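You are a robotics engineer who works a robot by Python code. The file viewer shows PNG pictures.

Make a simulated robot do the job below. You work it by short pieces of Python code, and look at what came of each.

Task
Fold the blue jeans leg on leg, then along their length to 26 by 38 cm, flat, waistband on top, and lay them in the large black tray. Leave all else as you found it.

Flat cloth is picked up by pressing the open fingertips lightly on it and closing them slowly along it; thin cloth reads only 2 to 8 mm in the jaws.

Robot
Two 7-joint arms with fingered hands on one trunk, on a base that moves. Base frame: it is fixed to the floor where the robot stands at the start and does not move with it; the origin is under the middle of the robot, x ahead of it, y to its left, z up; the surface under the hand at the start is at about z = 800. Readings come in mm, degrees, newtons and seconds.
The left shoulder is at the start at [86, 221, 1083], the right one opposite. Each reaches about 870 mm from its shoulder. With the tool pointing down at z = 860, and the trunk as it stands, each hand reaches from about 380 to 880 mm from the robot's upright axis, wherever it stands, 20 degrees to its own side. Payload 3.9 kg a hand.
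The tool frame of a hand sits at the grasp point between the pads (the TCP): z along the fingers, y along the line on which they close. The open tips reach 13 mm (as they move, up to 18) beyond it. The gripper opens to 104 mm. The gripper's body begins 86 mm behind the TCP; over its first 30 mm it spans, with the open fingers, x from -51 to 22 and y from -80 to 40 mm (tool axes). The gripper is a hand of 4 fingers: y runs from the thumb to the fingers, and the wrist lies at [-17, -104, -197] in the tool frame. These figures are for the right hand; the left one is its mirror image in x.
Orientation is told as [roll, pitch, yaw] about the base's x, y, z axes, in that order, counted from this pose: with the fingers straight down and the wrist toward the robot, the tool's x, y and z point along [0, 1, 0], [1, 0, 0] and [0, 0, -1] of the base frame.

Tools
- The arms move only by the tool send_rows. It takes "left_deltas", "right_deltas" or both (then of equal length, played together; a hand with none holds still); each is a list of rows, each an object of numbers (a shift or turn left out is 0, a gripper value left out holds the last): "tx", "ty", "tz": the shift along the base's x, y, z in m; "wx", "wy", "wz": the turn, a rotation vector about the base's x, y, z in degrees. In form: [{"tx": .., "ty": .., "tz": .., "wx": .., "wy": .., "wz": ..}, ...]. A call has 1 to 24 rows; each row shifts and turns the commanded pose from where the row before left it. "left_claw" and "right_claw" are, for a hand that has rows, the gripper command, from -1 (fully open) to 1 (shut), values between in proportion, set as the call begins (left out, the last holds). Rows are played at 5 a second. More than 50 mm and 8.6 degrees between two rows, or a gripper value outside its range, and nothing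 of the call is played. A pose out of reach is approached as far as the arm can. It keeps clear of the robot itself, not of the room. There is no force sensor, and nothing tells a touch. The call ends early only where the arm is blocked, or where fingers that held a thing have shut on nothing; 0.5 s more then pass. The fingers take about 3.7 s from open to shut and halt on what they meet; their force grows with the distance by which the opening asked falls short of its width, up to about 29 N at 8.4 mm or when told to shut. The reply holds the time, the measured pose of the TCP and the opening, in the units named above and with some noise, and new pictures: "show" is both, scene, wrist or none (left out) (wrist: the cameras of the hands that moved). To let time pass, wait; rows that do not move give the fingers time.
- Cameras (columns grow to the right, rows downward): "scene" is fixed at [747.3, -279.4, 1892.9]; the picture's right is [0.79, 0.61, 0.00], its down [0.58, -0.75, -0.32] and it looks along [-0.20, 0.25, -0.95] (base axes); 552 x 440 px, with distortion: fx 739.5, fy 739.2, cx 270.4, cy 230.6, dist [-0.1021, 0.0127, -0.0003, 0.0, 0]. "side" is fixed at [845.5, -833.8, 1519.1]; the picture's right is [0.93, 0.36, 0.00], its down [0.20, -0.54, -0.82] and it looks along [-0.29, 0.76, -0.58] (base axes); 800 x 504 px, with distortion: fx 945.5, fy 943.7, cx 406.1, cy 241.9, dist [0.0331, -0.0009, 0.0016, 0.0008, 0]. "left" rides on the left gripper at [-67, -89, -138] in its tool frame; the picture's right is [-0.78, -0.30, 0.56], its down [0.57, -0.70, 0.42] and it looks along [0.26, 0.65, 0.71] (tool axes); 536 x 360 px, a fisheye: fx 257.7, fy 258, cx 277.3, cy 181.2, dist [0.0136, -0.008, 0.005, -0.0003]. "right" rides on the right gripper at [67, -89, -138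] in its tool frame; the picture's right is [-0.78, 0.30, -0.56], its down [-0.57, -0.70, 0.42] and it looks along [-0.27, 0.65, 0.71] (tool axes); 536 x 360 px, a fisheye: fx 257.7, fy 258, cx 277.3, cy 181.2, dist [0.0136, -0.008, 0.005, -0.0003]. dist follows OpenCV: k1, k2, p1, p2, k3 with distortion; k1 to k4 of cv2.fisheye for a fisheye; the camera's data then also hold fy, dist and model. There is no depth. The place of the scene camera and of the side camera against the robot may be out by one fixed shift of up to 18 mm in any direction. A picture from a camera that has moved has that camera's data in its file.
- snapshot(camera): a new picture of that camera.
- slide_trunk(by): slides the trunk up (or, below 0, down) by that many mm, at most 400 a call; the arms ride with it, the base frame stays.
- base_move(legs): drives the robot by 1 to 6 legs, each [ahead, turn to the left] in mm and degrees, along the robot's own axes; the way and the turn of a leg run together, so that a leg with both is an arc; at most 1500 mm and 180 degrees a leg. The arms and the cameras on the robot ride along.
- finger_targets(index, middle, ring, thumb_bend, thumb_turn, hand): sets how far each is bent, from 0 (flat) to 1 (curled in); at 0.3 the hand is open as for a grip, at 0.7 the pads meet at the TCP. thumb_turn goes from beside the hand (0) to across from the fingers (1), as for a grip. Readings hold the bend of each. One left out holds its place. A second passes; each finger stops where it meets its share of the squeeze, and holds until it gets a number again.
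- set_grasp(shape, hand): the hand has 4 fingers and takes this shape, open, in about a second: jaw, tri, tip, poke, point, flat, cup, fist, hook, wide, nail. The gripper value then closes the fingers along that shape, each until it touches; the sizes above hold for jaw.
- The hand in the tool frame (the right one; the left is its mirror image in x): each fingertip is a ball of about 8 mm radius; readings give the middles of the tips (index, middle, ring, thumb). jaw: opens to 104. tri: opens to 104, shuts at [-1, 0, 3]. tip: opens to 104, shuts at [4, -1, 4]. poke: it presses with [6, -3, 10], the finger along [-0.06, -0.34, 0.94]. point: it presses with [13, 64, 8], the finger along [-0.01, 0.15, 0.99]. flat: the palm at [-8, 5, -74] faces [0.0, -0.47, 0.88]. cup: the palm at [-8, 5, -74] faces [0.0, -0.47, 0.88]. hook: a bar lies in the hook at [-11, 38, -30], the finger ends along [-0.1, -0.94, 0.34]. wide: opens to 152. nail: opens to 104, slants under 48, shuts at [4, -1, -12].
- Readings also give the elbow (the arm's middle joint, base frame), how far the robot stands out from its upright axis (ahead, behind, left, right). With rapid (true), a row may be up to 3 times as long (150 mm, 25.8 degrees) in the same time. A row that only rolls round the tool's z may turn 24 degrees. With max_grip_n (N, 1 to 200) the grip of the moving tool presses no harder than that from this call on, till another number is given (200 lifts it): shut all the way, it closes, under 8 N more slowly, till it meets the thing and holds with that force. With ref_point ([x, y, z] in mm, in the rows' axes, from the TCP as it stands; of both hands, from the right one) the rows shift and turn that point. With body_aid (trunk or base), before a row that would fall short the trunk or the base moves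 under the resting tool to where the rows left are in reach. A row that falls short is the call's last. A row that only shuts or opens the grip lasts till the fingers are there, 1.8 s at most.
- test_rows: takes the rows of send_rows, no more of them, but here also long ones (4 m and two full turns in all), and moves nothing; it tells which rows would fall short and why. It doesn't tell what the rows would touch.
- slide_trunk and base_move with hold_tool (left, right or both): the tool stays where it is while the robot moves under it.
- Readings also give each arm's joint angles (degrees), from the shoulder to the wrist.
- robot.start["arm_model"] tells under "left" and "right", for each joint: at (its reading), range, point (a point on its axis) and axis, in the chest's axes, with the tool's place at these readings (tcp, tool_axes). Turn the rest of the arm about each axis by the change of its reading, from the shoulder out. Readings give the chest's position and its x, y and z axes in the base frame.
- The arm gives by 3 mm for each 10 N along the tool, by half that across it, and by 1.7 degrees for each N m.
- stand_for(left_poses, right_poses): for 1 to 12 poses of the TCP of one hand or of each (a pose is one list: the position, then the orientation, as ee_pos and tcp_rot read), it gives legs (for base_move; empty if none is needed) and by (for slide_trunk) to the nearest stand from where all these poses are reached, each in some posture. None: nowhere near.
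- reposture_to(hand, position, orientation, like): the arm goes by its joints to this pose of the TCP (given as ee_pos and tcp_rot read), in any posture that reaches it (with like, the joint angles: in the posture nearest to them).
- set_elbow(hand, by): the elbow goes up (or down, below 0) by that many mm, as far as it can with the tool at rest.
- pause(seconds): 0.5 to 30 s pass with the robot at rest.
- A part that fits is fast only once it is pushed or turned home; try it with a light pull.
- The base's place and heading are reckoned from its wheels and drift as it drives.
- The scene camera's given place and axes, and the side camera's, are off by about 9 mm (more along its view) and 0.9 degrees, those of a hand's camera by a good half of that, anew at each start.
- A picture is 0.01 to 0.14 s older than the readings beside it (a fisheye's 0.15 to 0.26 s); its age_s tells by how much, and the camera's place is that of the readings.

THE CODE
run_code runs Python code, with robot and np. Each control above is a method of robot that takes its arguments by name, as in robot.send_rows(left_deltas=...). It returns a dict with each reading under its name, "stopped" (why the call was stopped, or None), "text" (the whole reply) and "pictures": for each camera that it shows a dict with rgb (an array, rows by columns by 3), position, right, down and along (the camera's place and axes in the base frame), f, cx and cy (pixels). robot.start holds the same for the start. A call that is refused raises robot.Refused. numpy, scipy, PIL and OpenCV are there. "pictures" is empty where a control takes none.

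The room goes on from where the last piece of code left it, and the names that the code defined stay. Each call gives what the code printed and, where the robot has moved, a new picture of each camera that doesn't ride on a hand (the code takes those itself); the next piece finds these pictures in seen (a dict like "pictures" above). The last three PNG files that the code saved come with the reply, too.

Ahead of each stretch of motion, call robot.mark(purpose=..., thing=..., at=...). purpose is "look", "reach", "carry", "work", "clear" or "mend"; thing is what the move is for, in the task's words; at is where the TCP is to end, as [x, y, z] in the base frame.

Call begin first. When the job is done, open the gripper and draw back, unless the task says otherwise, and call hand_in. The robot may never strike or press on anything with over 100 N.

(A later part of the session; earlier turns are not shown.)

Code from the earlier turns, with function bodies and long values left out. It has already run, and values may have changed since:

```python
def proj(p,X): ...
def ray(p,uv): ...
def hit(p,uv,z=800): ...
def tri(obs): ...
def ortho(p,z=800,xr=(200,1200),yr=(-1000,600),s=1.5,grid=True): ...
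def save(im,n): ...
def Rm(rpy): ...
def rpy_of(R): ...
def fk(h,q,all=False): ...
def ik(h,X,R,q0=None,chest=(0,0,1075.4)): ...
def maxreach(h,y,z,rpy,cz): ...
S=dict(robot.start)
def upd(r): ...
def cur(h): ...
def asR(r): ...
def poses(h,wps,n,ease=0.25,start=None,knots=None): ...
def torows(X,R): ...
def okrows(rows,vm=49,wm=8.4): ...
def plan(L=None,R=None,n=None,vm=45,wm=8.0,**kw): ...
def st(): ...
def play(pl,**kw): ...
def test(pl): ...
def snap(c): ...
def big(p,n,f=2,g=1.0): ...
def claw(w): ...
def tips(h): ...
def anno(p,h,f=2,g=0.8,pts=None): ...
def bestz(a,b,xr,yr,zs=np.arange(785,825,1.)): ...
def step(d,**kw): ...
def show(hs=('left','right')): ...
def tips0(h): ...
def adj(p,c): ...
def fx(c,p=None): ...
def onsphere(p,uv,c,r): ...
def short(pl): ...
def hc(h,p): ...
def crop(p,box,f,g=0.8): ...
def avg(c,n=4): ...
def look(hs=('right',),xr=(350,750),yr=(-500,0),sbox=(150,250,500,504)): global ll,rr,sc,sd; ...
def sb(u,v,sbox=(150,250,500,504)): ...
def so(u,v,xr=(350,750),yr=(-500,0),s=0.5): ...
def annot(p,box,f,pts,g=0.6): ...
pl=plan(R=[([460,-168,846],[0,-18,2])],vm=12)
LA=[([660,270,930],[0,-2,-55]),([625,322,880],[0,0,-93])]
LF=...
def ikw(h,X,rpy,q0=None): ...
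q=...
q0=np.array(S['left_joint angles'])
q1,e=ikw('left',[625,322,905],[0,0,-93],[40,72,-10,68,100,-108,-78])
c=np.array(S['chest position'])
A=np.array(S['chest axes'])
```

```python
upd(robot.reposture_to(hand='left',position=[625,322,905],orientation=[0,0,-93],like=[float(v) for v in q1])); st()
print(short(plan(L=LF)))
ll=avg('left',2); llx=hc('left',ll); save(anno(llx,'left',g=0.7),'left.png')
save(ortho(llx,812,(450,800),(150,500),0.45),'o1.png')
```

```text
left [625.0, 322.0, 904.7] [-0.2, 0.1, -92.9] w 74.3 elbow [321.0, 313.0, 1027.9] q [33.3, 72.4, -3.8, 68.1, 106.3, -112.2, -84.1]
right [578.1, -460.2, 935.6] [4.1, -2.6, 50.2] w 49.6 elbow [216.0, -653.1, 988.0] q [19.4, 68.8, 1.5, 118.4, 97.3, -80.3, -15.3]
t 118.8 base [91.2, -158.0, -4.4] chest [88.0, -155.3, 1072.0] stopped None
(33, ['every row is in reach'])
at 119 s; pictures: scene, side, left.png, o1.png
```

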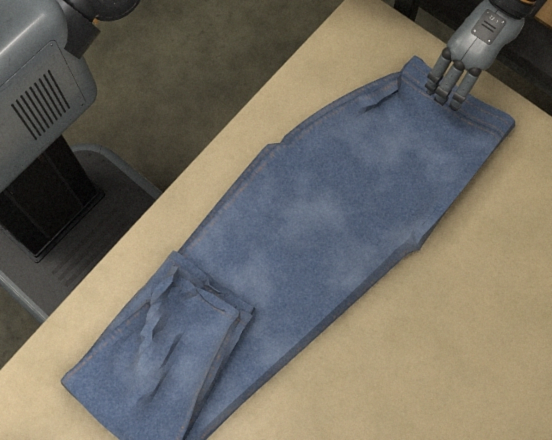

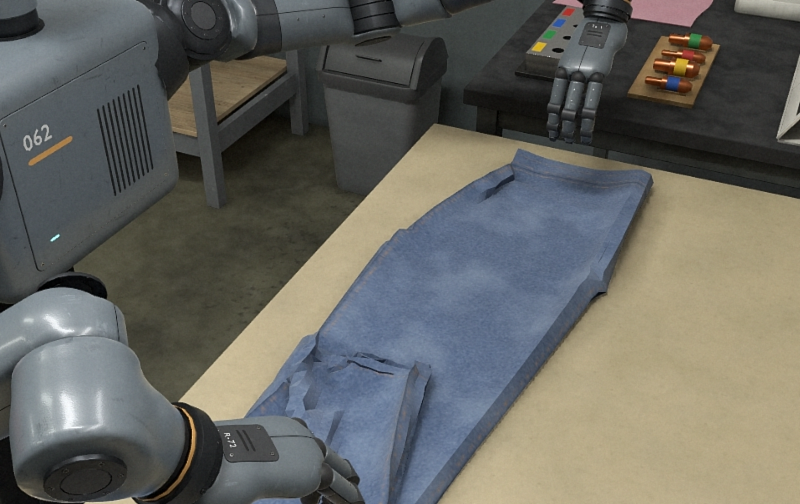

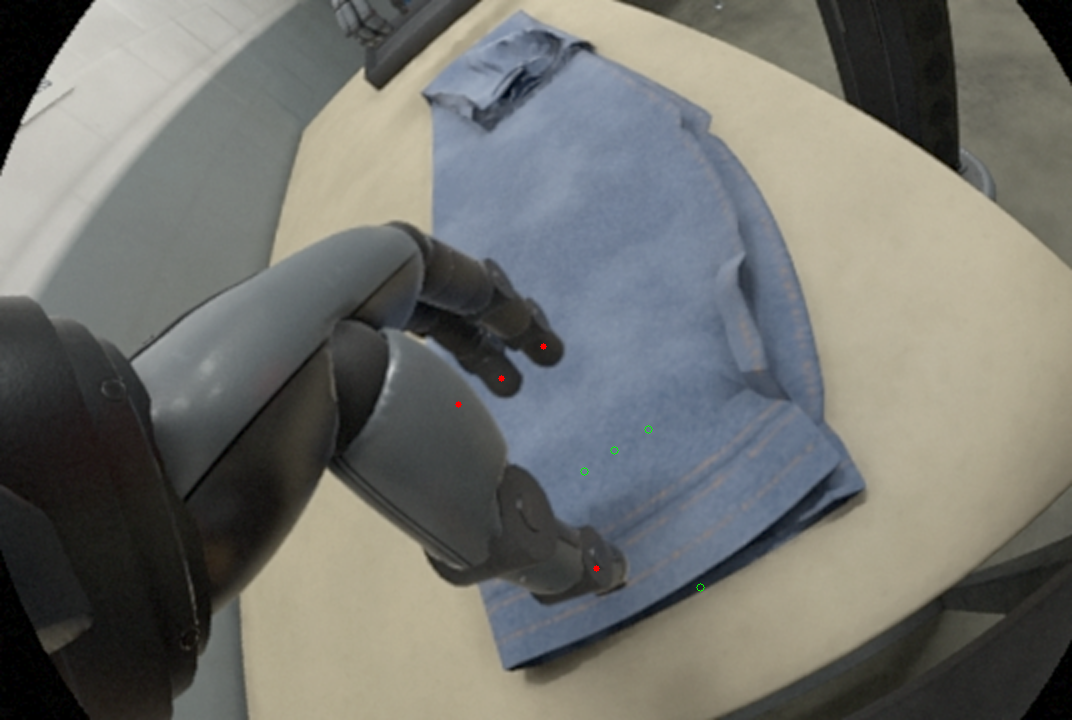

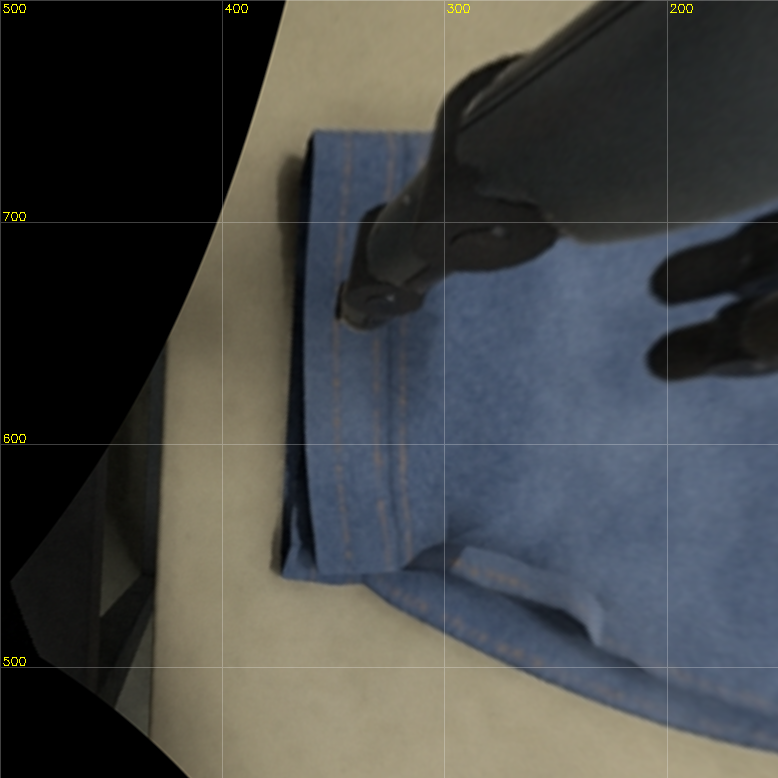

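```python
pl=plan(L=[([626,325,840],[0,-2.5,-93]),([626,325,819],[0,-2.5,-93])],R=[([572,-535,915],[0,-22,80])],n=7)
pl['left_deltas']+=[dict(tz=-0.005),dict(tz=-0.0035)]; pl['right_deltas']+=[dict(tx=0)]*2
print(short(pl))
play(pl,left_claw=claw(96),right_claw=claw(96)); show(); print(tips('left'))
ll=avg('left',2); llx=hc('left',ll); save(anno(llx,'left',g=0.7),'left.png')
```

```text
(9, ['every row is in reach'])
left [626.1, 325.1, 811.0] [0.2, -2.5, -93.1] 93.5 [[-12.0, 54.0, 3.8], [11.3, 56.1, 4.0], [34.7, 55.8, 1.1], [0.1, -56.5, 2.0]]
right [572.4, -534.8, 914.4] [-0.2, -22.2, 80.2] 95.8 [[11.9, 56.0, 3.5], [-10.7, 56.0, 3.3], [-34.2, 55.0, -0.2], [-0.2, -57.0, 1.7]]
[[611.2 271.7 809.5]
 [634.4 268.4 809.5]
 [657.7 267.5 812.5]
 [629.3 381.4 806.5]]
at 121 s; pictures: scene, side, left.png
```

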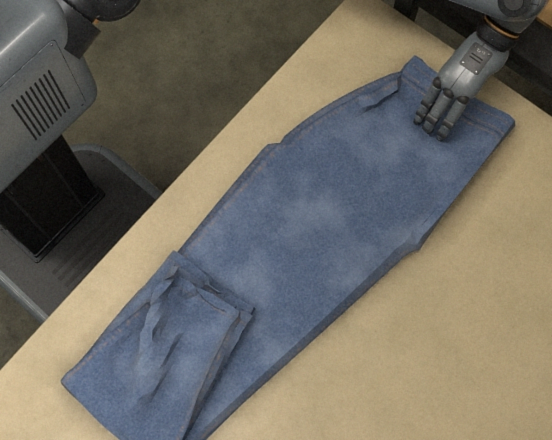

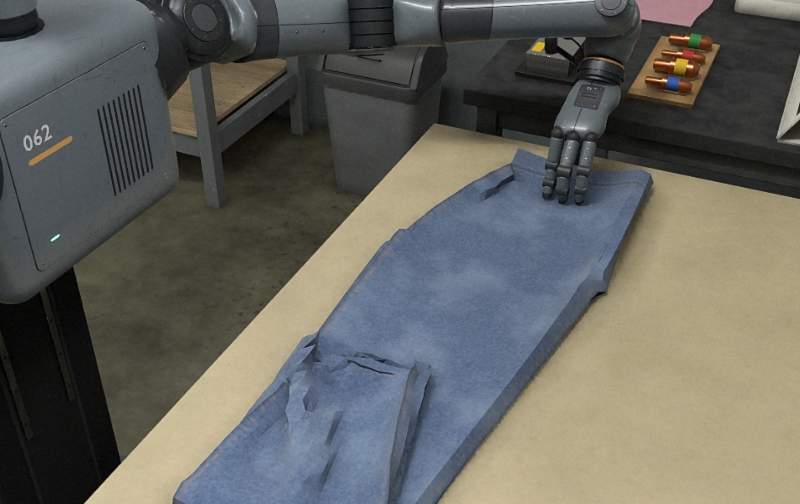

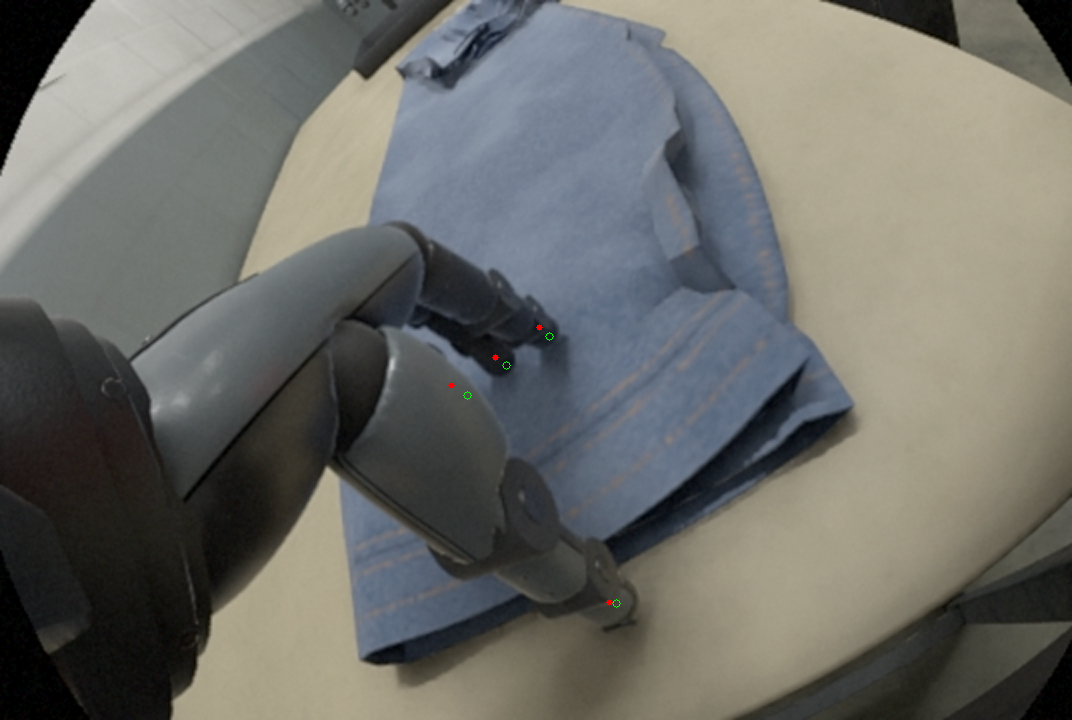

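```python
upd(robot.send_rows(left_deltas=[dict(tz=-0.0025)])); show(['left']); print(tips('left'))
```

```text
left [626.2, 324.9, 810.0] [0.3, -2.7, -93.0] 93.5 [[-12.0, 54.0, 3.8], [11.3, 56.1, 4.0], [34.7, 55.8, 1.1], [0.1, -56.5, 2.0]]
[[611.4 271.5 808.7]
 [634.6 268.2 808.7]
 [657.9 267.4 811.7]
 [629.3 381.2 805.3]]
at 121 s; pictures: scene, side
```

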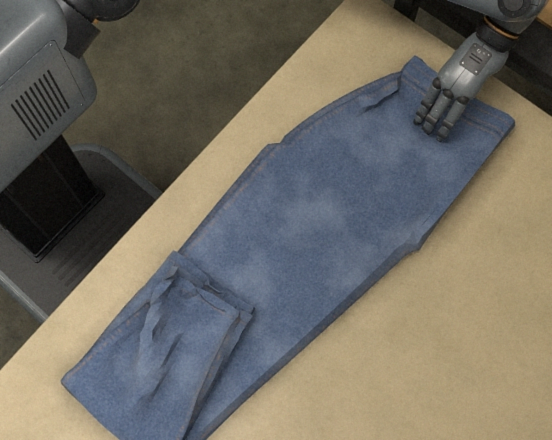

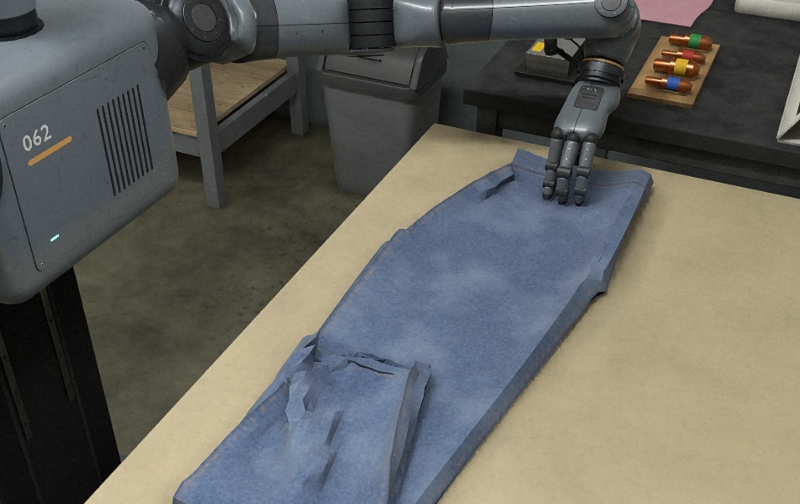

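```python
rows=[dict(wx=-0.8)]+[dict(ty=-0.0023,tx=-0.0001,wx=-0.3,tz=-0.00005)]*16+[dict(tx=0)]*2
r=upd(robot.send_rows(left_deltas=rows,left_claw=1)); show(['left']); print(r['stopped'])
look(('left',),(400,800),(0,500),(430,90,700,290))
```

```text
left [624.5, 287.4, 812.0] [0.9, -7.9, -93.1] 0.9 [[-6.8, -1.5, 3.0], [10.5, 2.1, 4.4], [29.0, 1.3, 0.1], [2.7, -21.4, 1.5]]
None
at 126 s; pictures: scene, side, a.png, b.png, c.png
```

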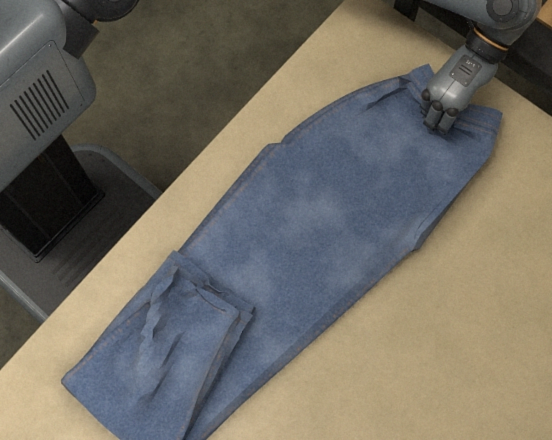

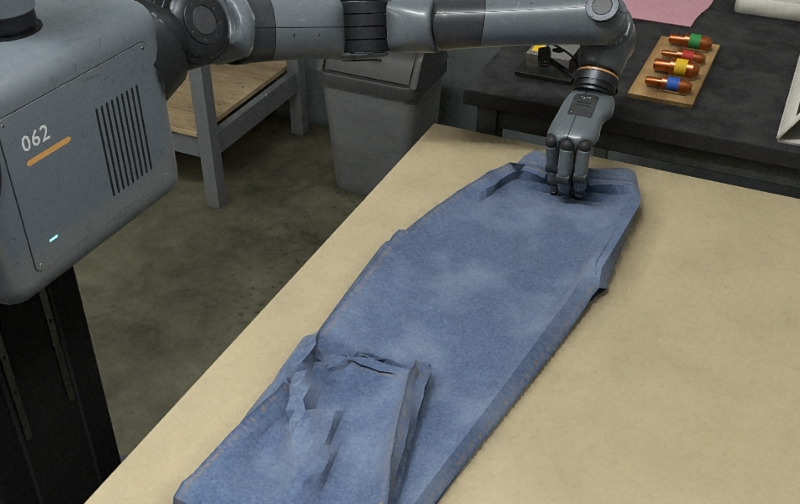

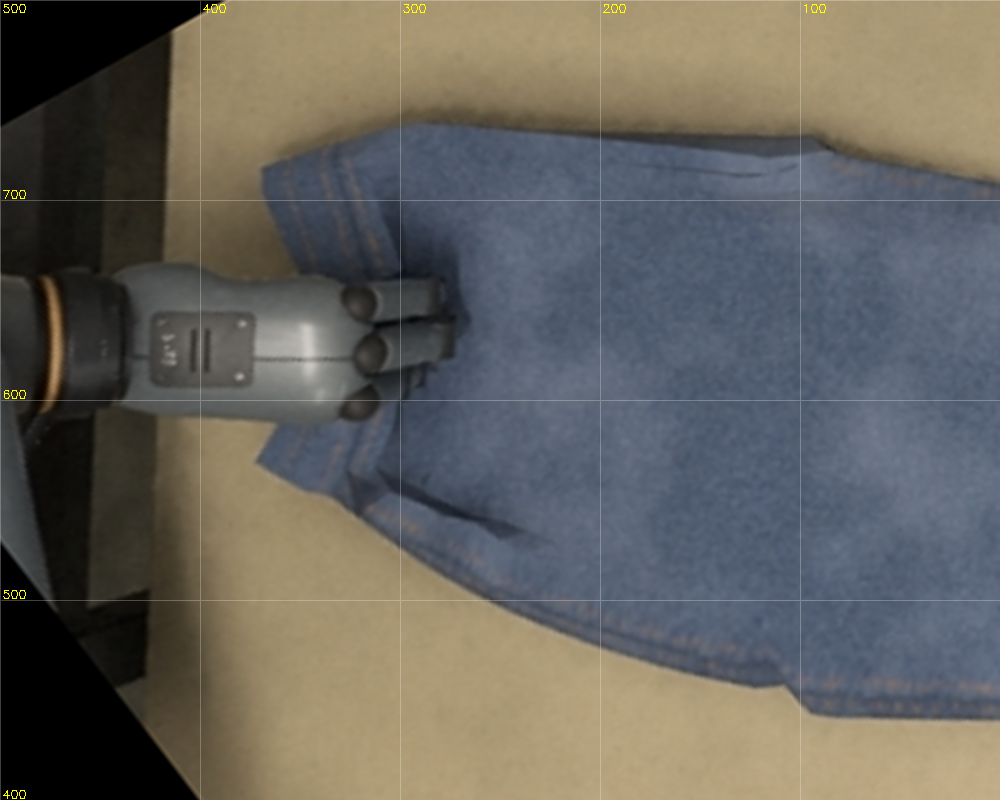

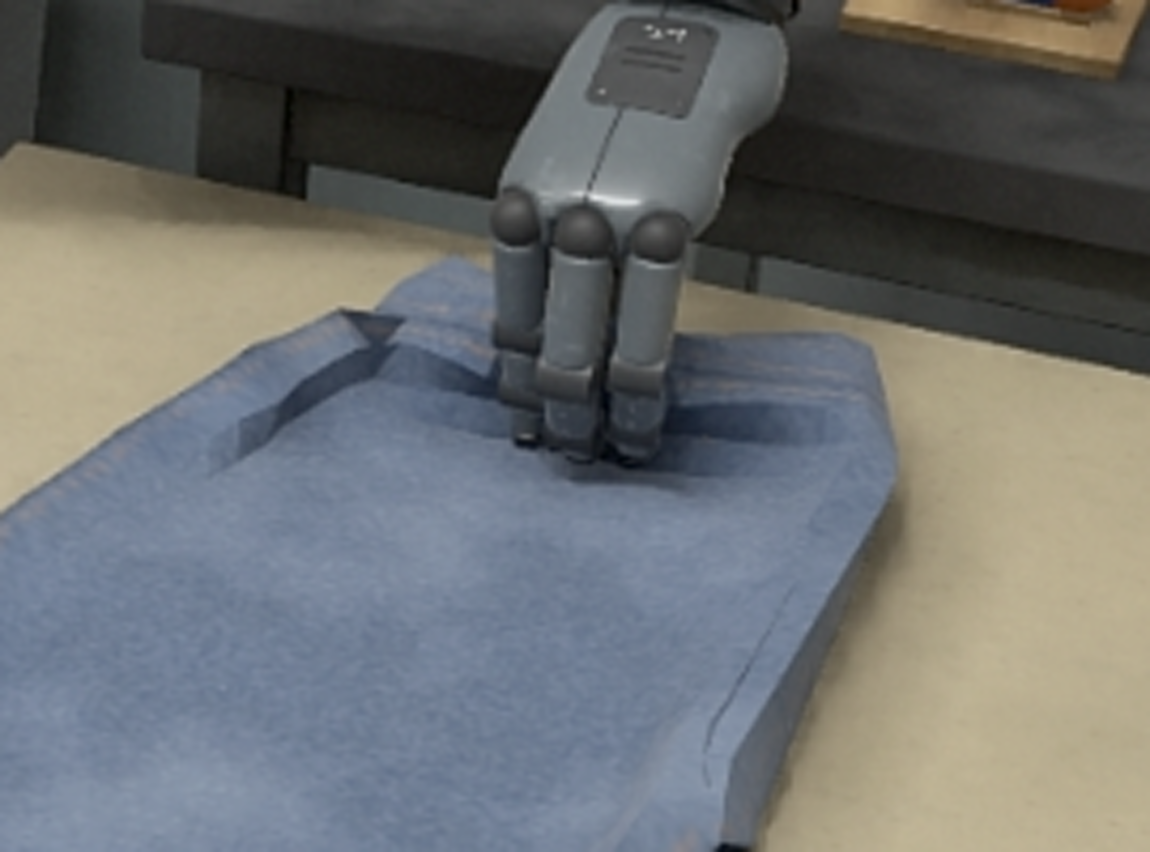

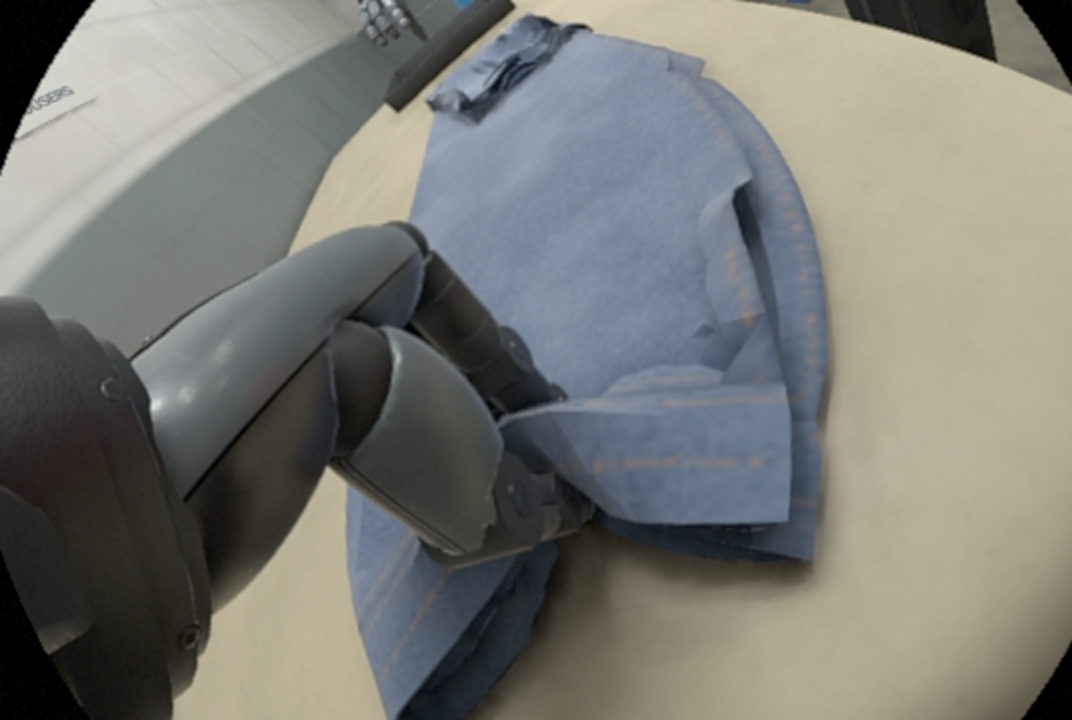

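```python
robot.mark(purpose='work',thing='fold the waist of the blue jeans over the legs',at=[598,-290,870])
pl=plan(L=[([624,272,870],[0,-5,-93]),([621,220,955],[0,2,-93])],vm=25)
play(pl); show(['left']); look(('left',),(400,800),(0,500),(400,60,700,290))
```

```text
left [621.4, 221.2, 949.2] [-0.6, 1.5, -92.8] 0.0 [[-6.9, 0.4, 2.5], [10.5, 2.1, 4.4], [29.0, 1.3, 0.1], [1.3, -19.1, 1.8]]
at 129 s; pictures: scene, side, a.png, b.png, c.png
```

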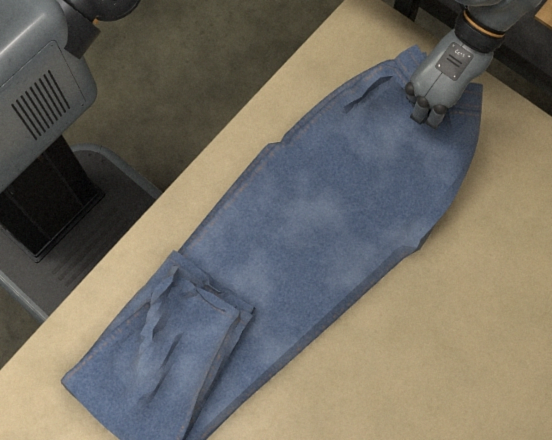

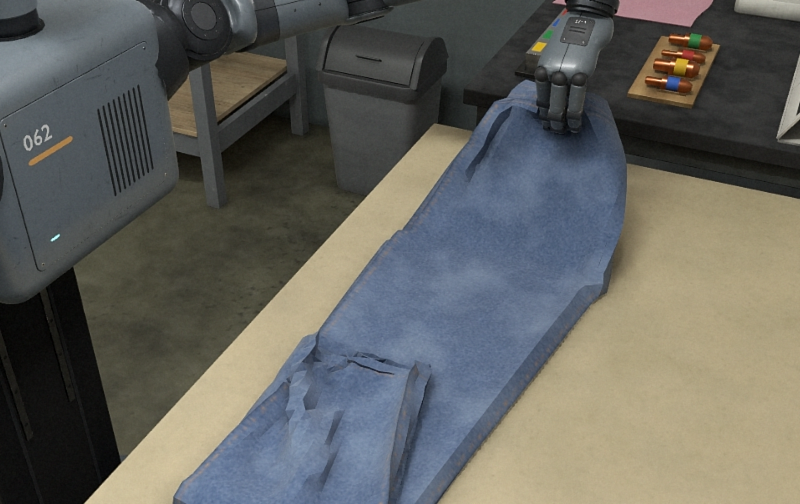

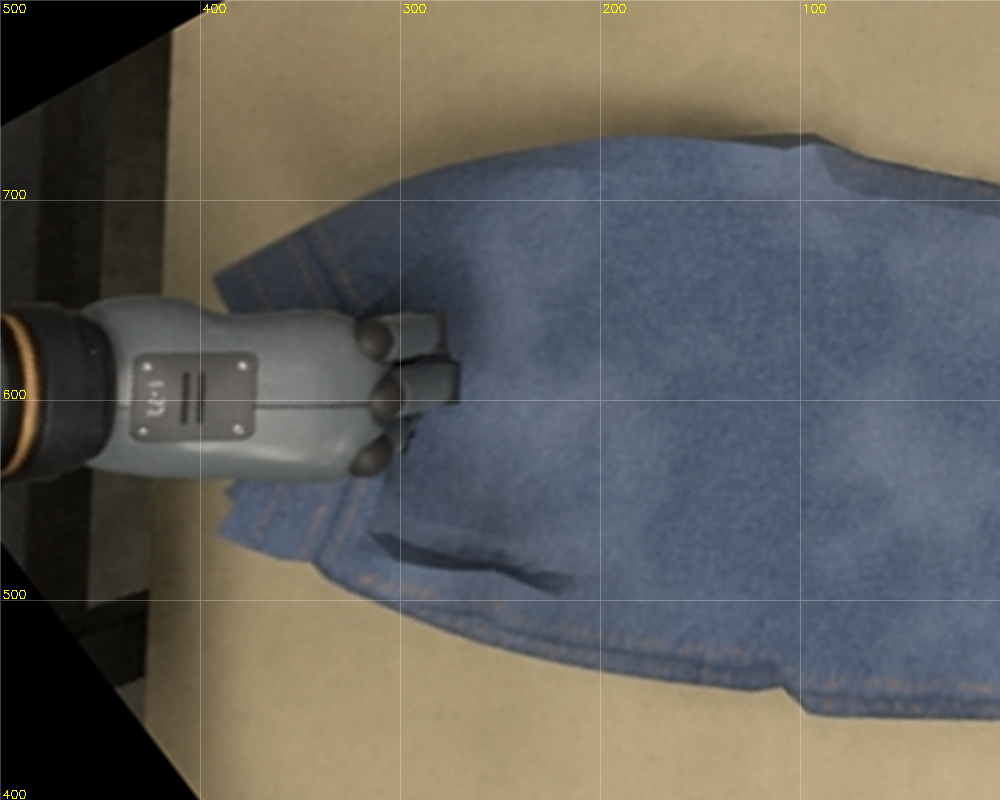

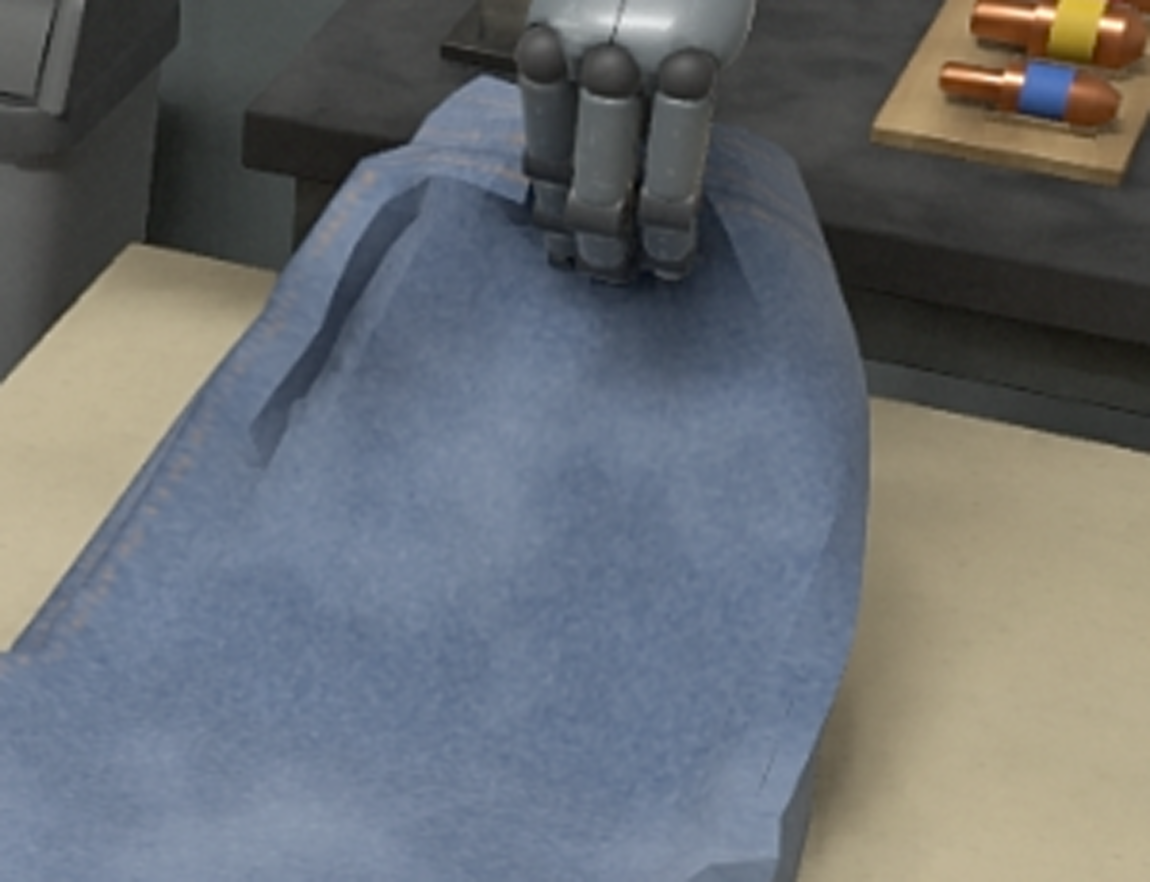

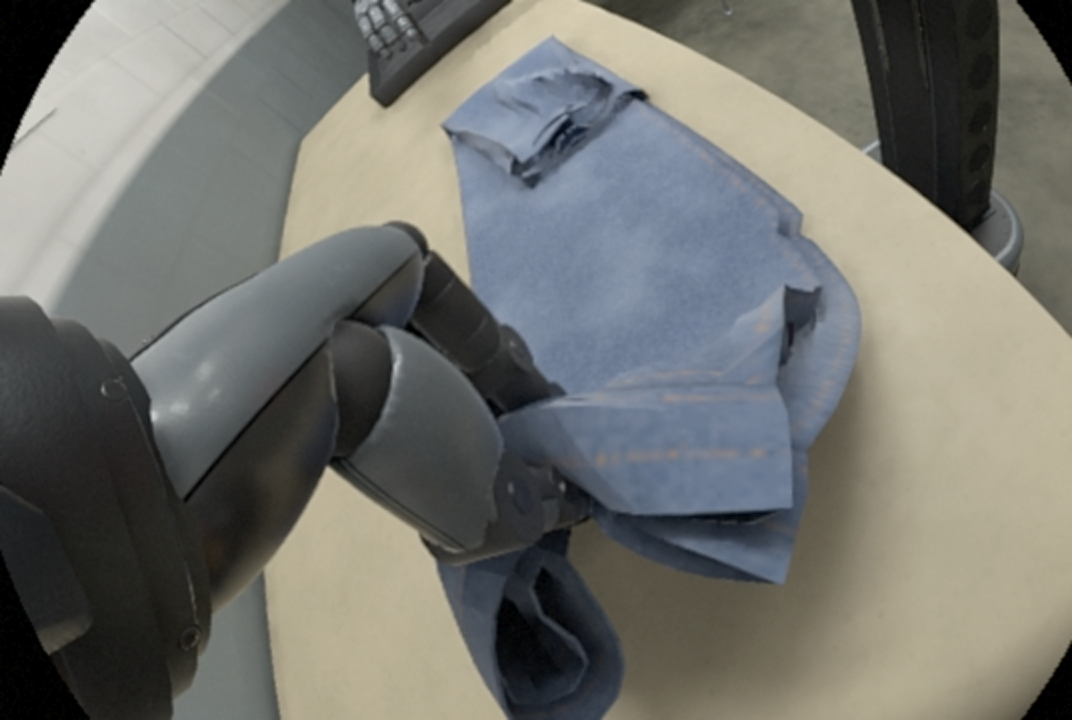

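```python
pl=plan(L=[([617,115,1030],[0,10,-93]),([611,-20,1065],[0,20,-93]),([605,-150,1020],[0,31,-93]),([601,-245,935],[0,41,-93])],vm=32)
n,t=short(pl); print(n,t)
if 'fall short' not in str(t):
    play(pl); st(); look(('left','right'),(350,800),(-500,100),(150,150,700,504))
```

```text
22 ['every row is in reach']
left [601.1, -245.7, 934.4] [0.0, 41.3, -93.3] w 0.0 elbow [483.0, 27.9, 1118.1] q [92.8, 23.3, -68.4, 83.5, 93.1, -99.4, -10.3]
right [572.3, -534.9, 914.5] [-0.1, -22.1, 80.2] w 95.8 elbow [230.7, -634.1, 951.0] q [20.3, 58.9, 10.7, 91.5, 117.7, -99.0, -61.4]
t 133.4 base [91.2, -158.0, -4.4] chest [88.6, -155.5, 1072.2] stopped None
at 134 s; pictures: scene, side, a.png, b.png, c.png
```

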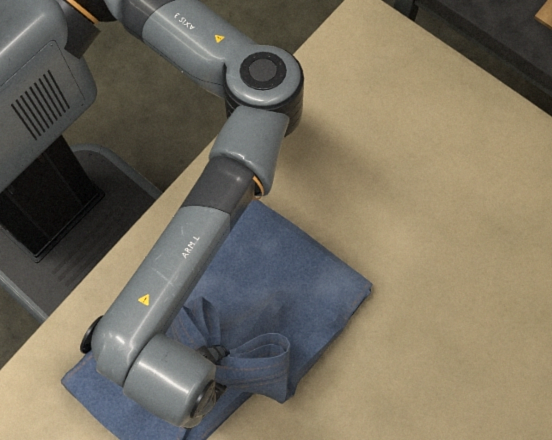

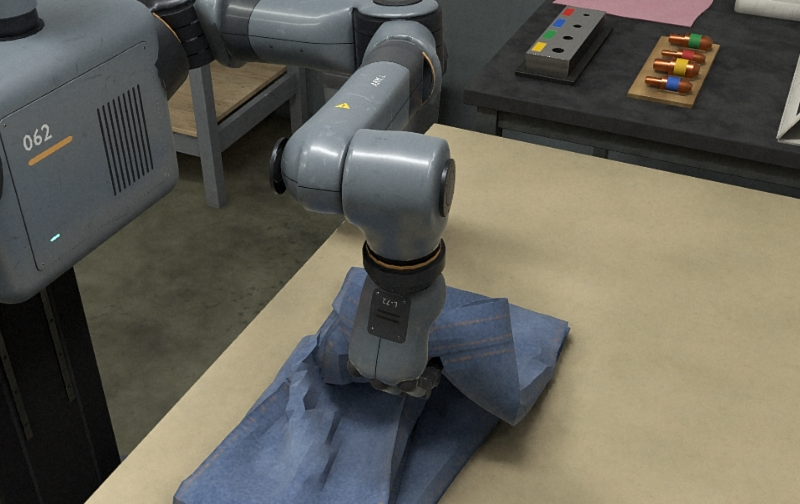

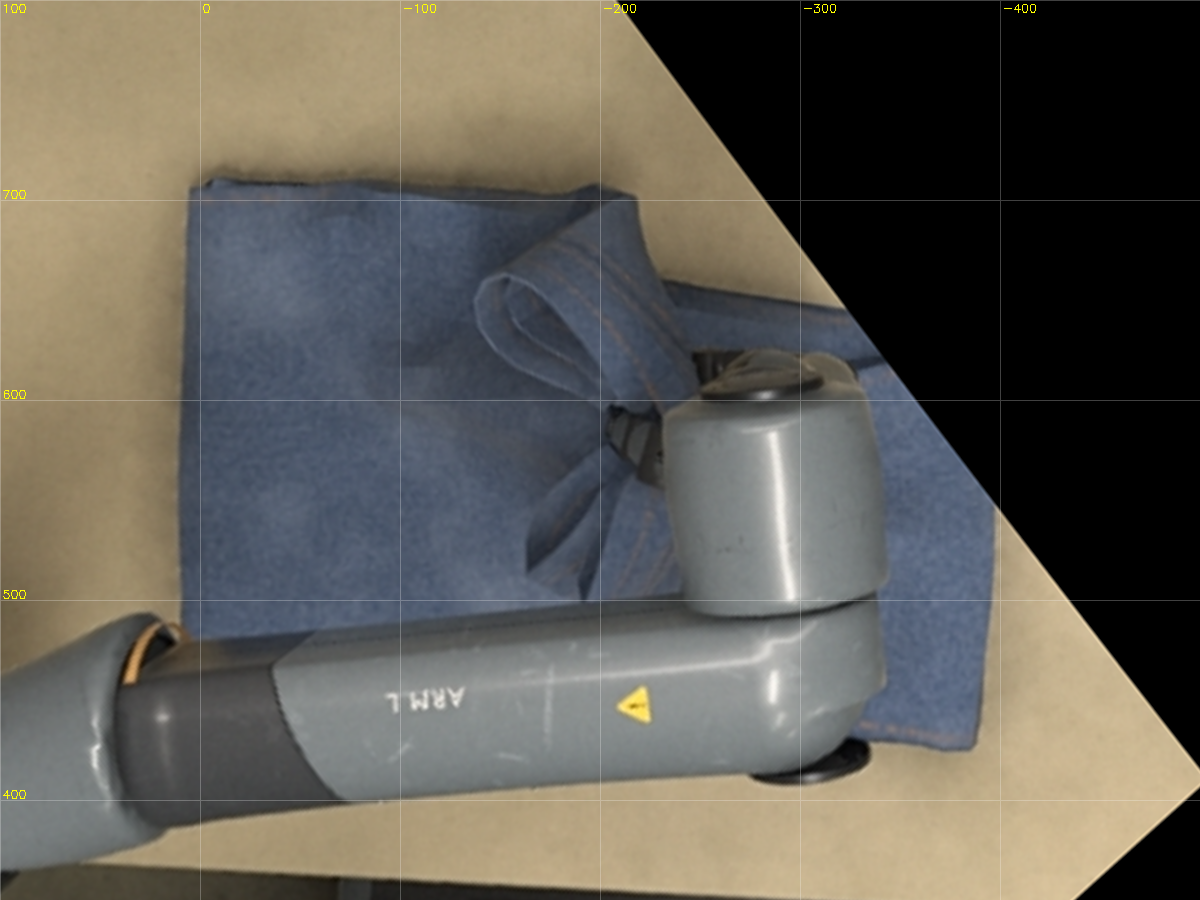

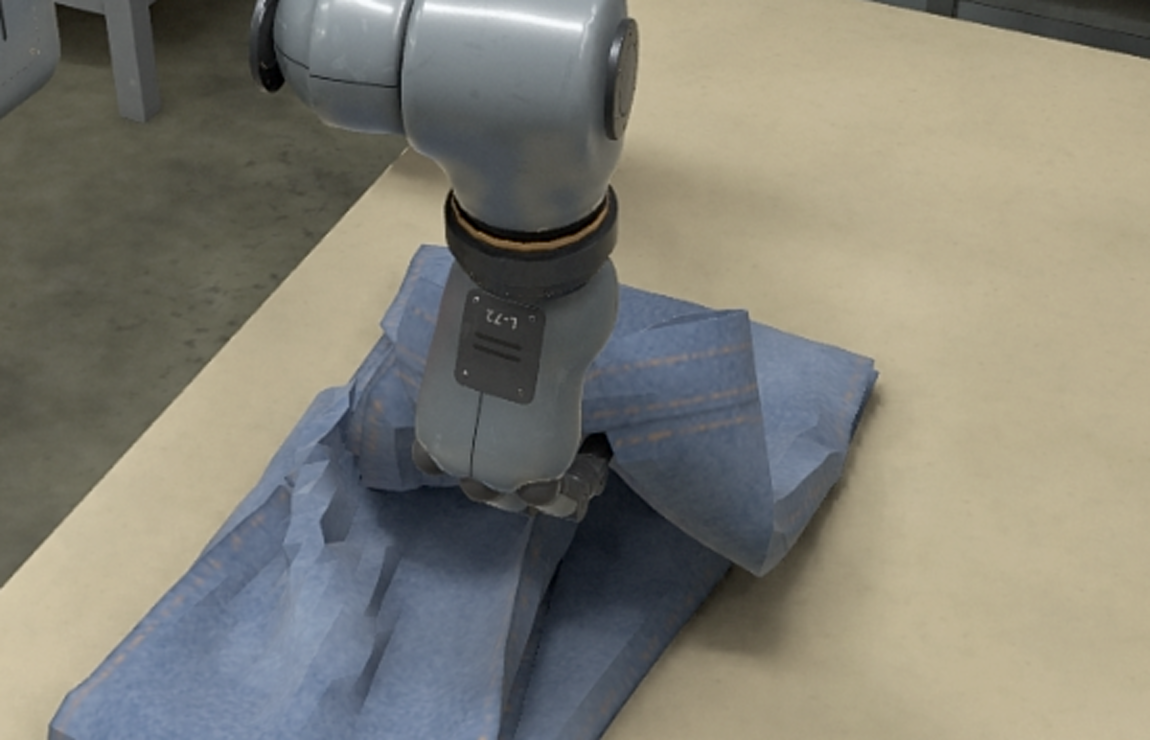

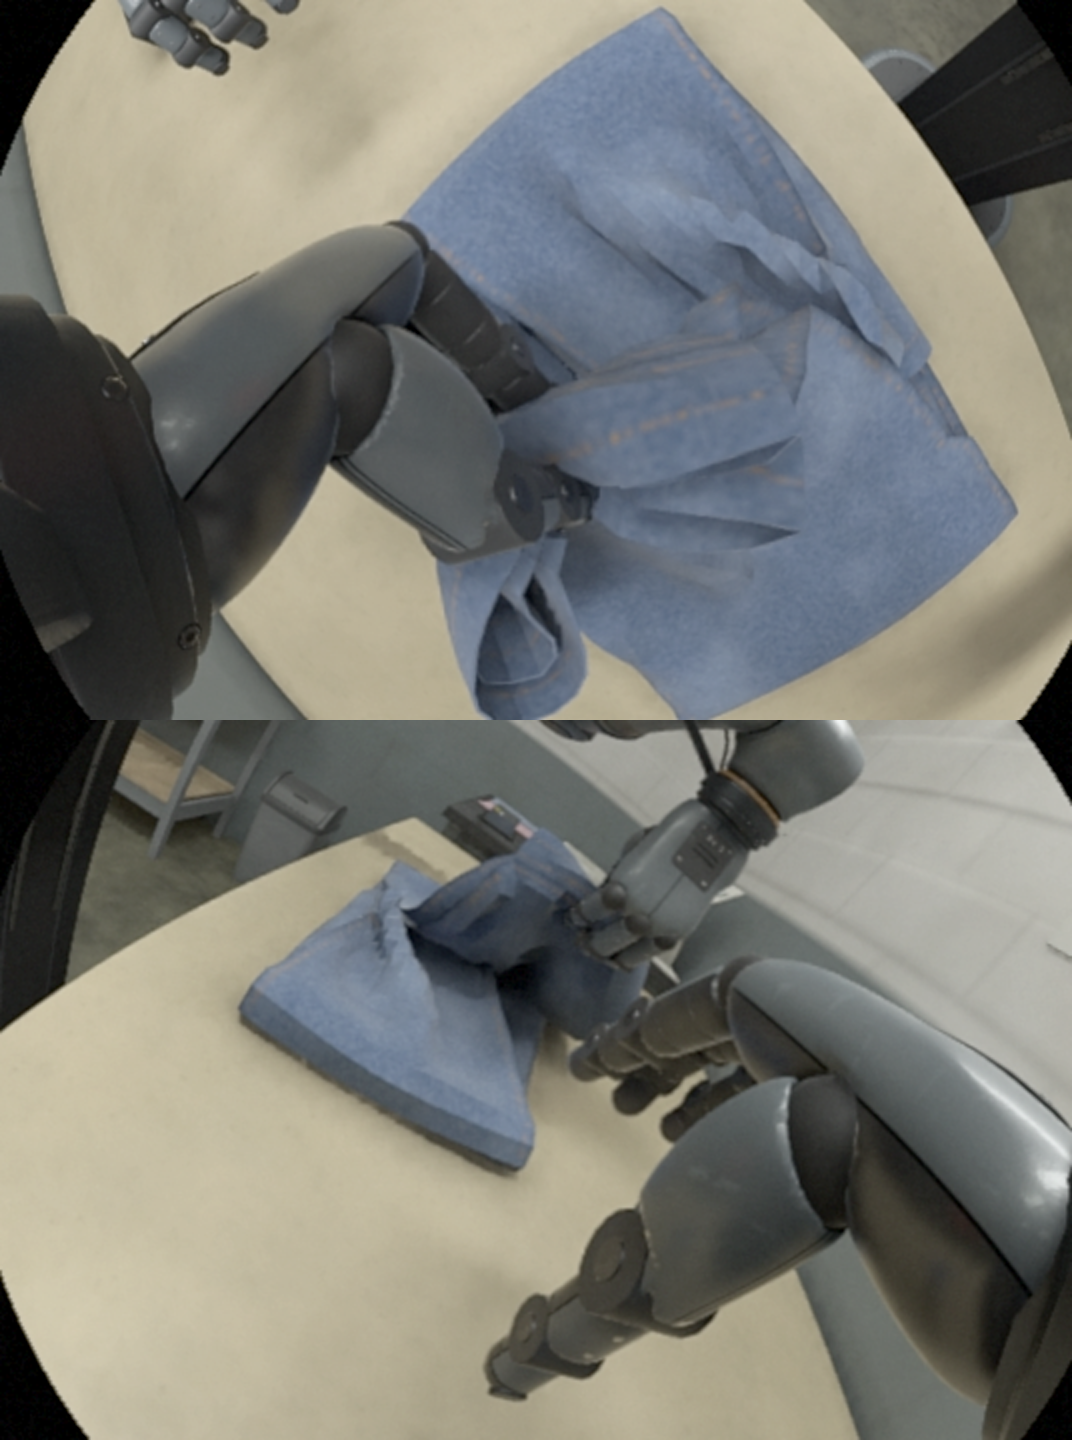

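```python
for pit in (62,56,50):
    pl=plan(L=[([599,-283,908],[0,(41+pit)/2,-93]),([597,-308,882],[0,pit,-93])],vm=18)
    n,t=short(pl); print(pit,n,t)
    if 'fall short' not in str(t): break
play(pl); st(); look(('left','right'),(350,800),(-500,100),(150,150,700,504))
```

```text
62 7 ["left hand would fall short: row 7 (row 7: the arm would meet the robot's body; short by 5.0 mm and 2.0 degrees; no clear posture reaches the last pose"]
56 7 ['every row is in reach']
left [596.2, -306.9, 882.8] [-0.2, 56.0, -93.2] w 0.0 elbow [438.2, -104.9, 1107.9] q [100.8, -3.4, -82.1, 49.9, 95.1, -101.5, -17.2]
right [572.2, -534.6, 914.7] [-0.1, -22.1, 80.2] w 95.8 elbow [230.8, -632.9, 951.2] q [20.2, 58.9, 10.7, 91.4, 117.7, -99.0, -61.4]
t 135.4 base [91.2, -158.0, -4.4] chest [88.5, -155.3, 1072.6] stopped None
at 136 s; pictures: scene, side, a.png, b.png, c.png
```

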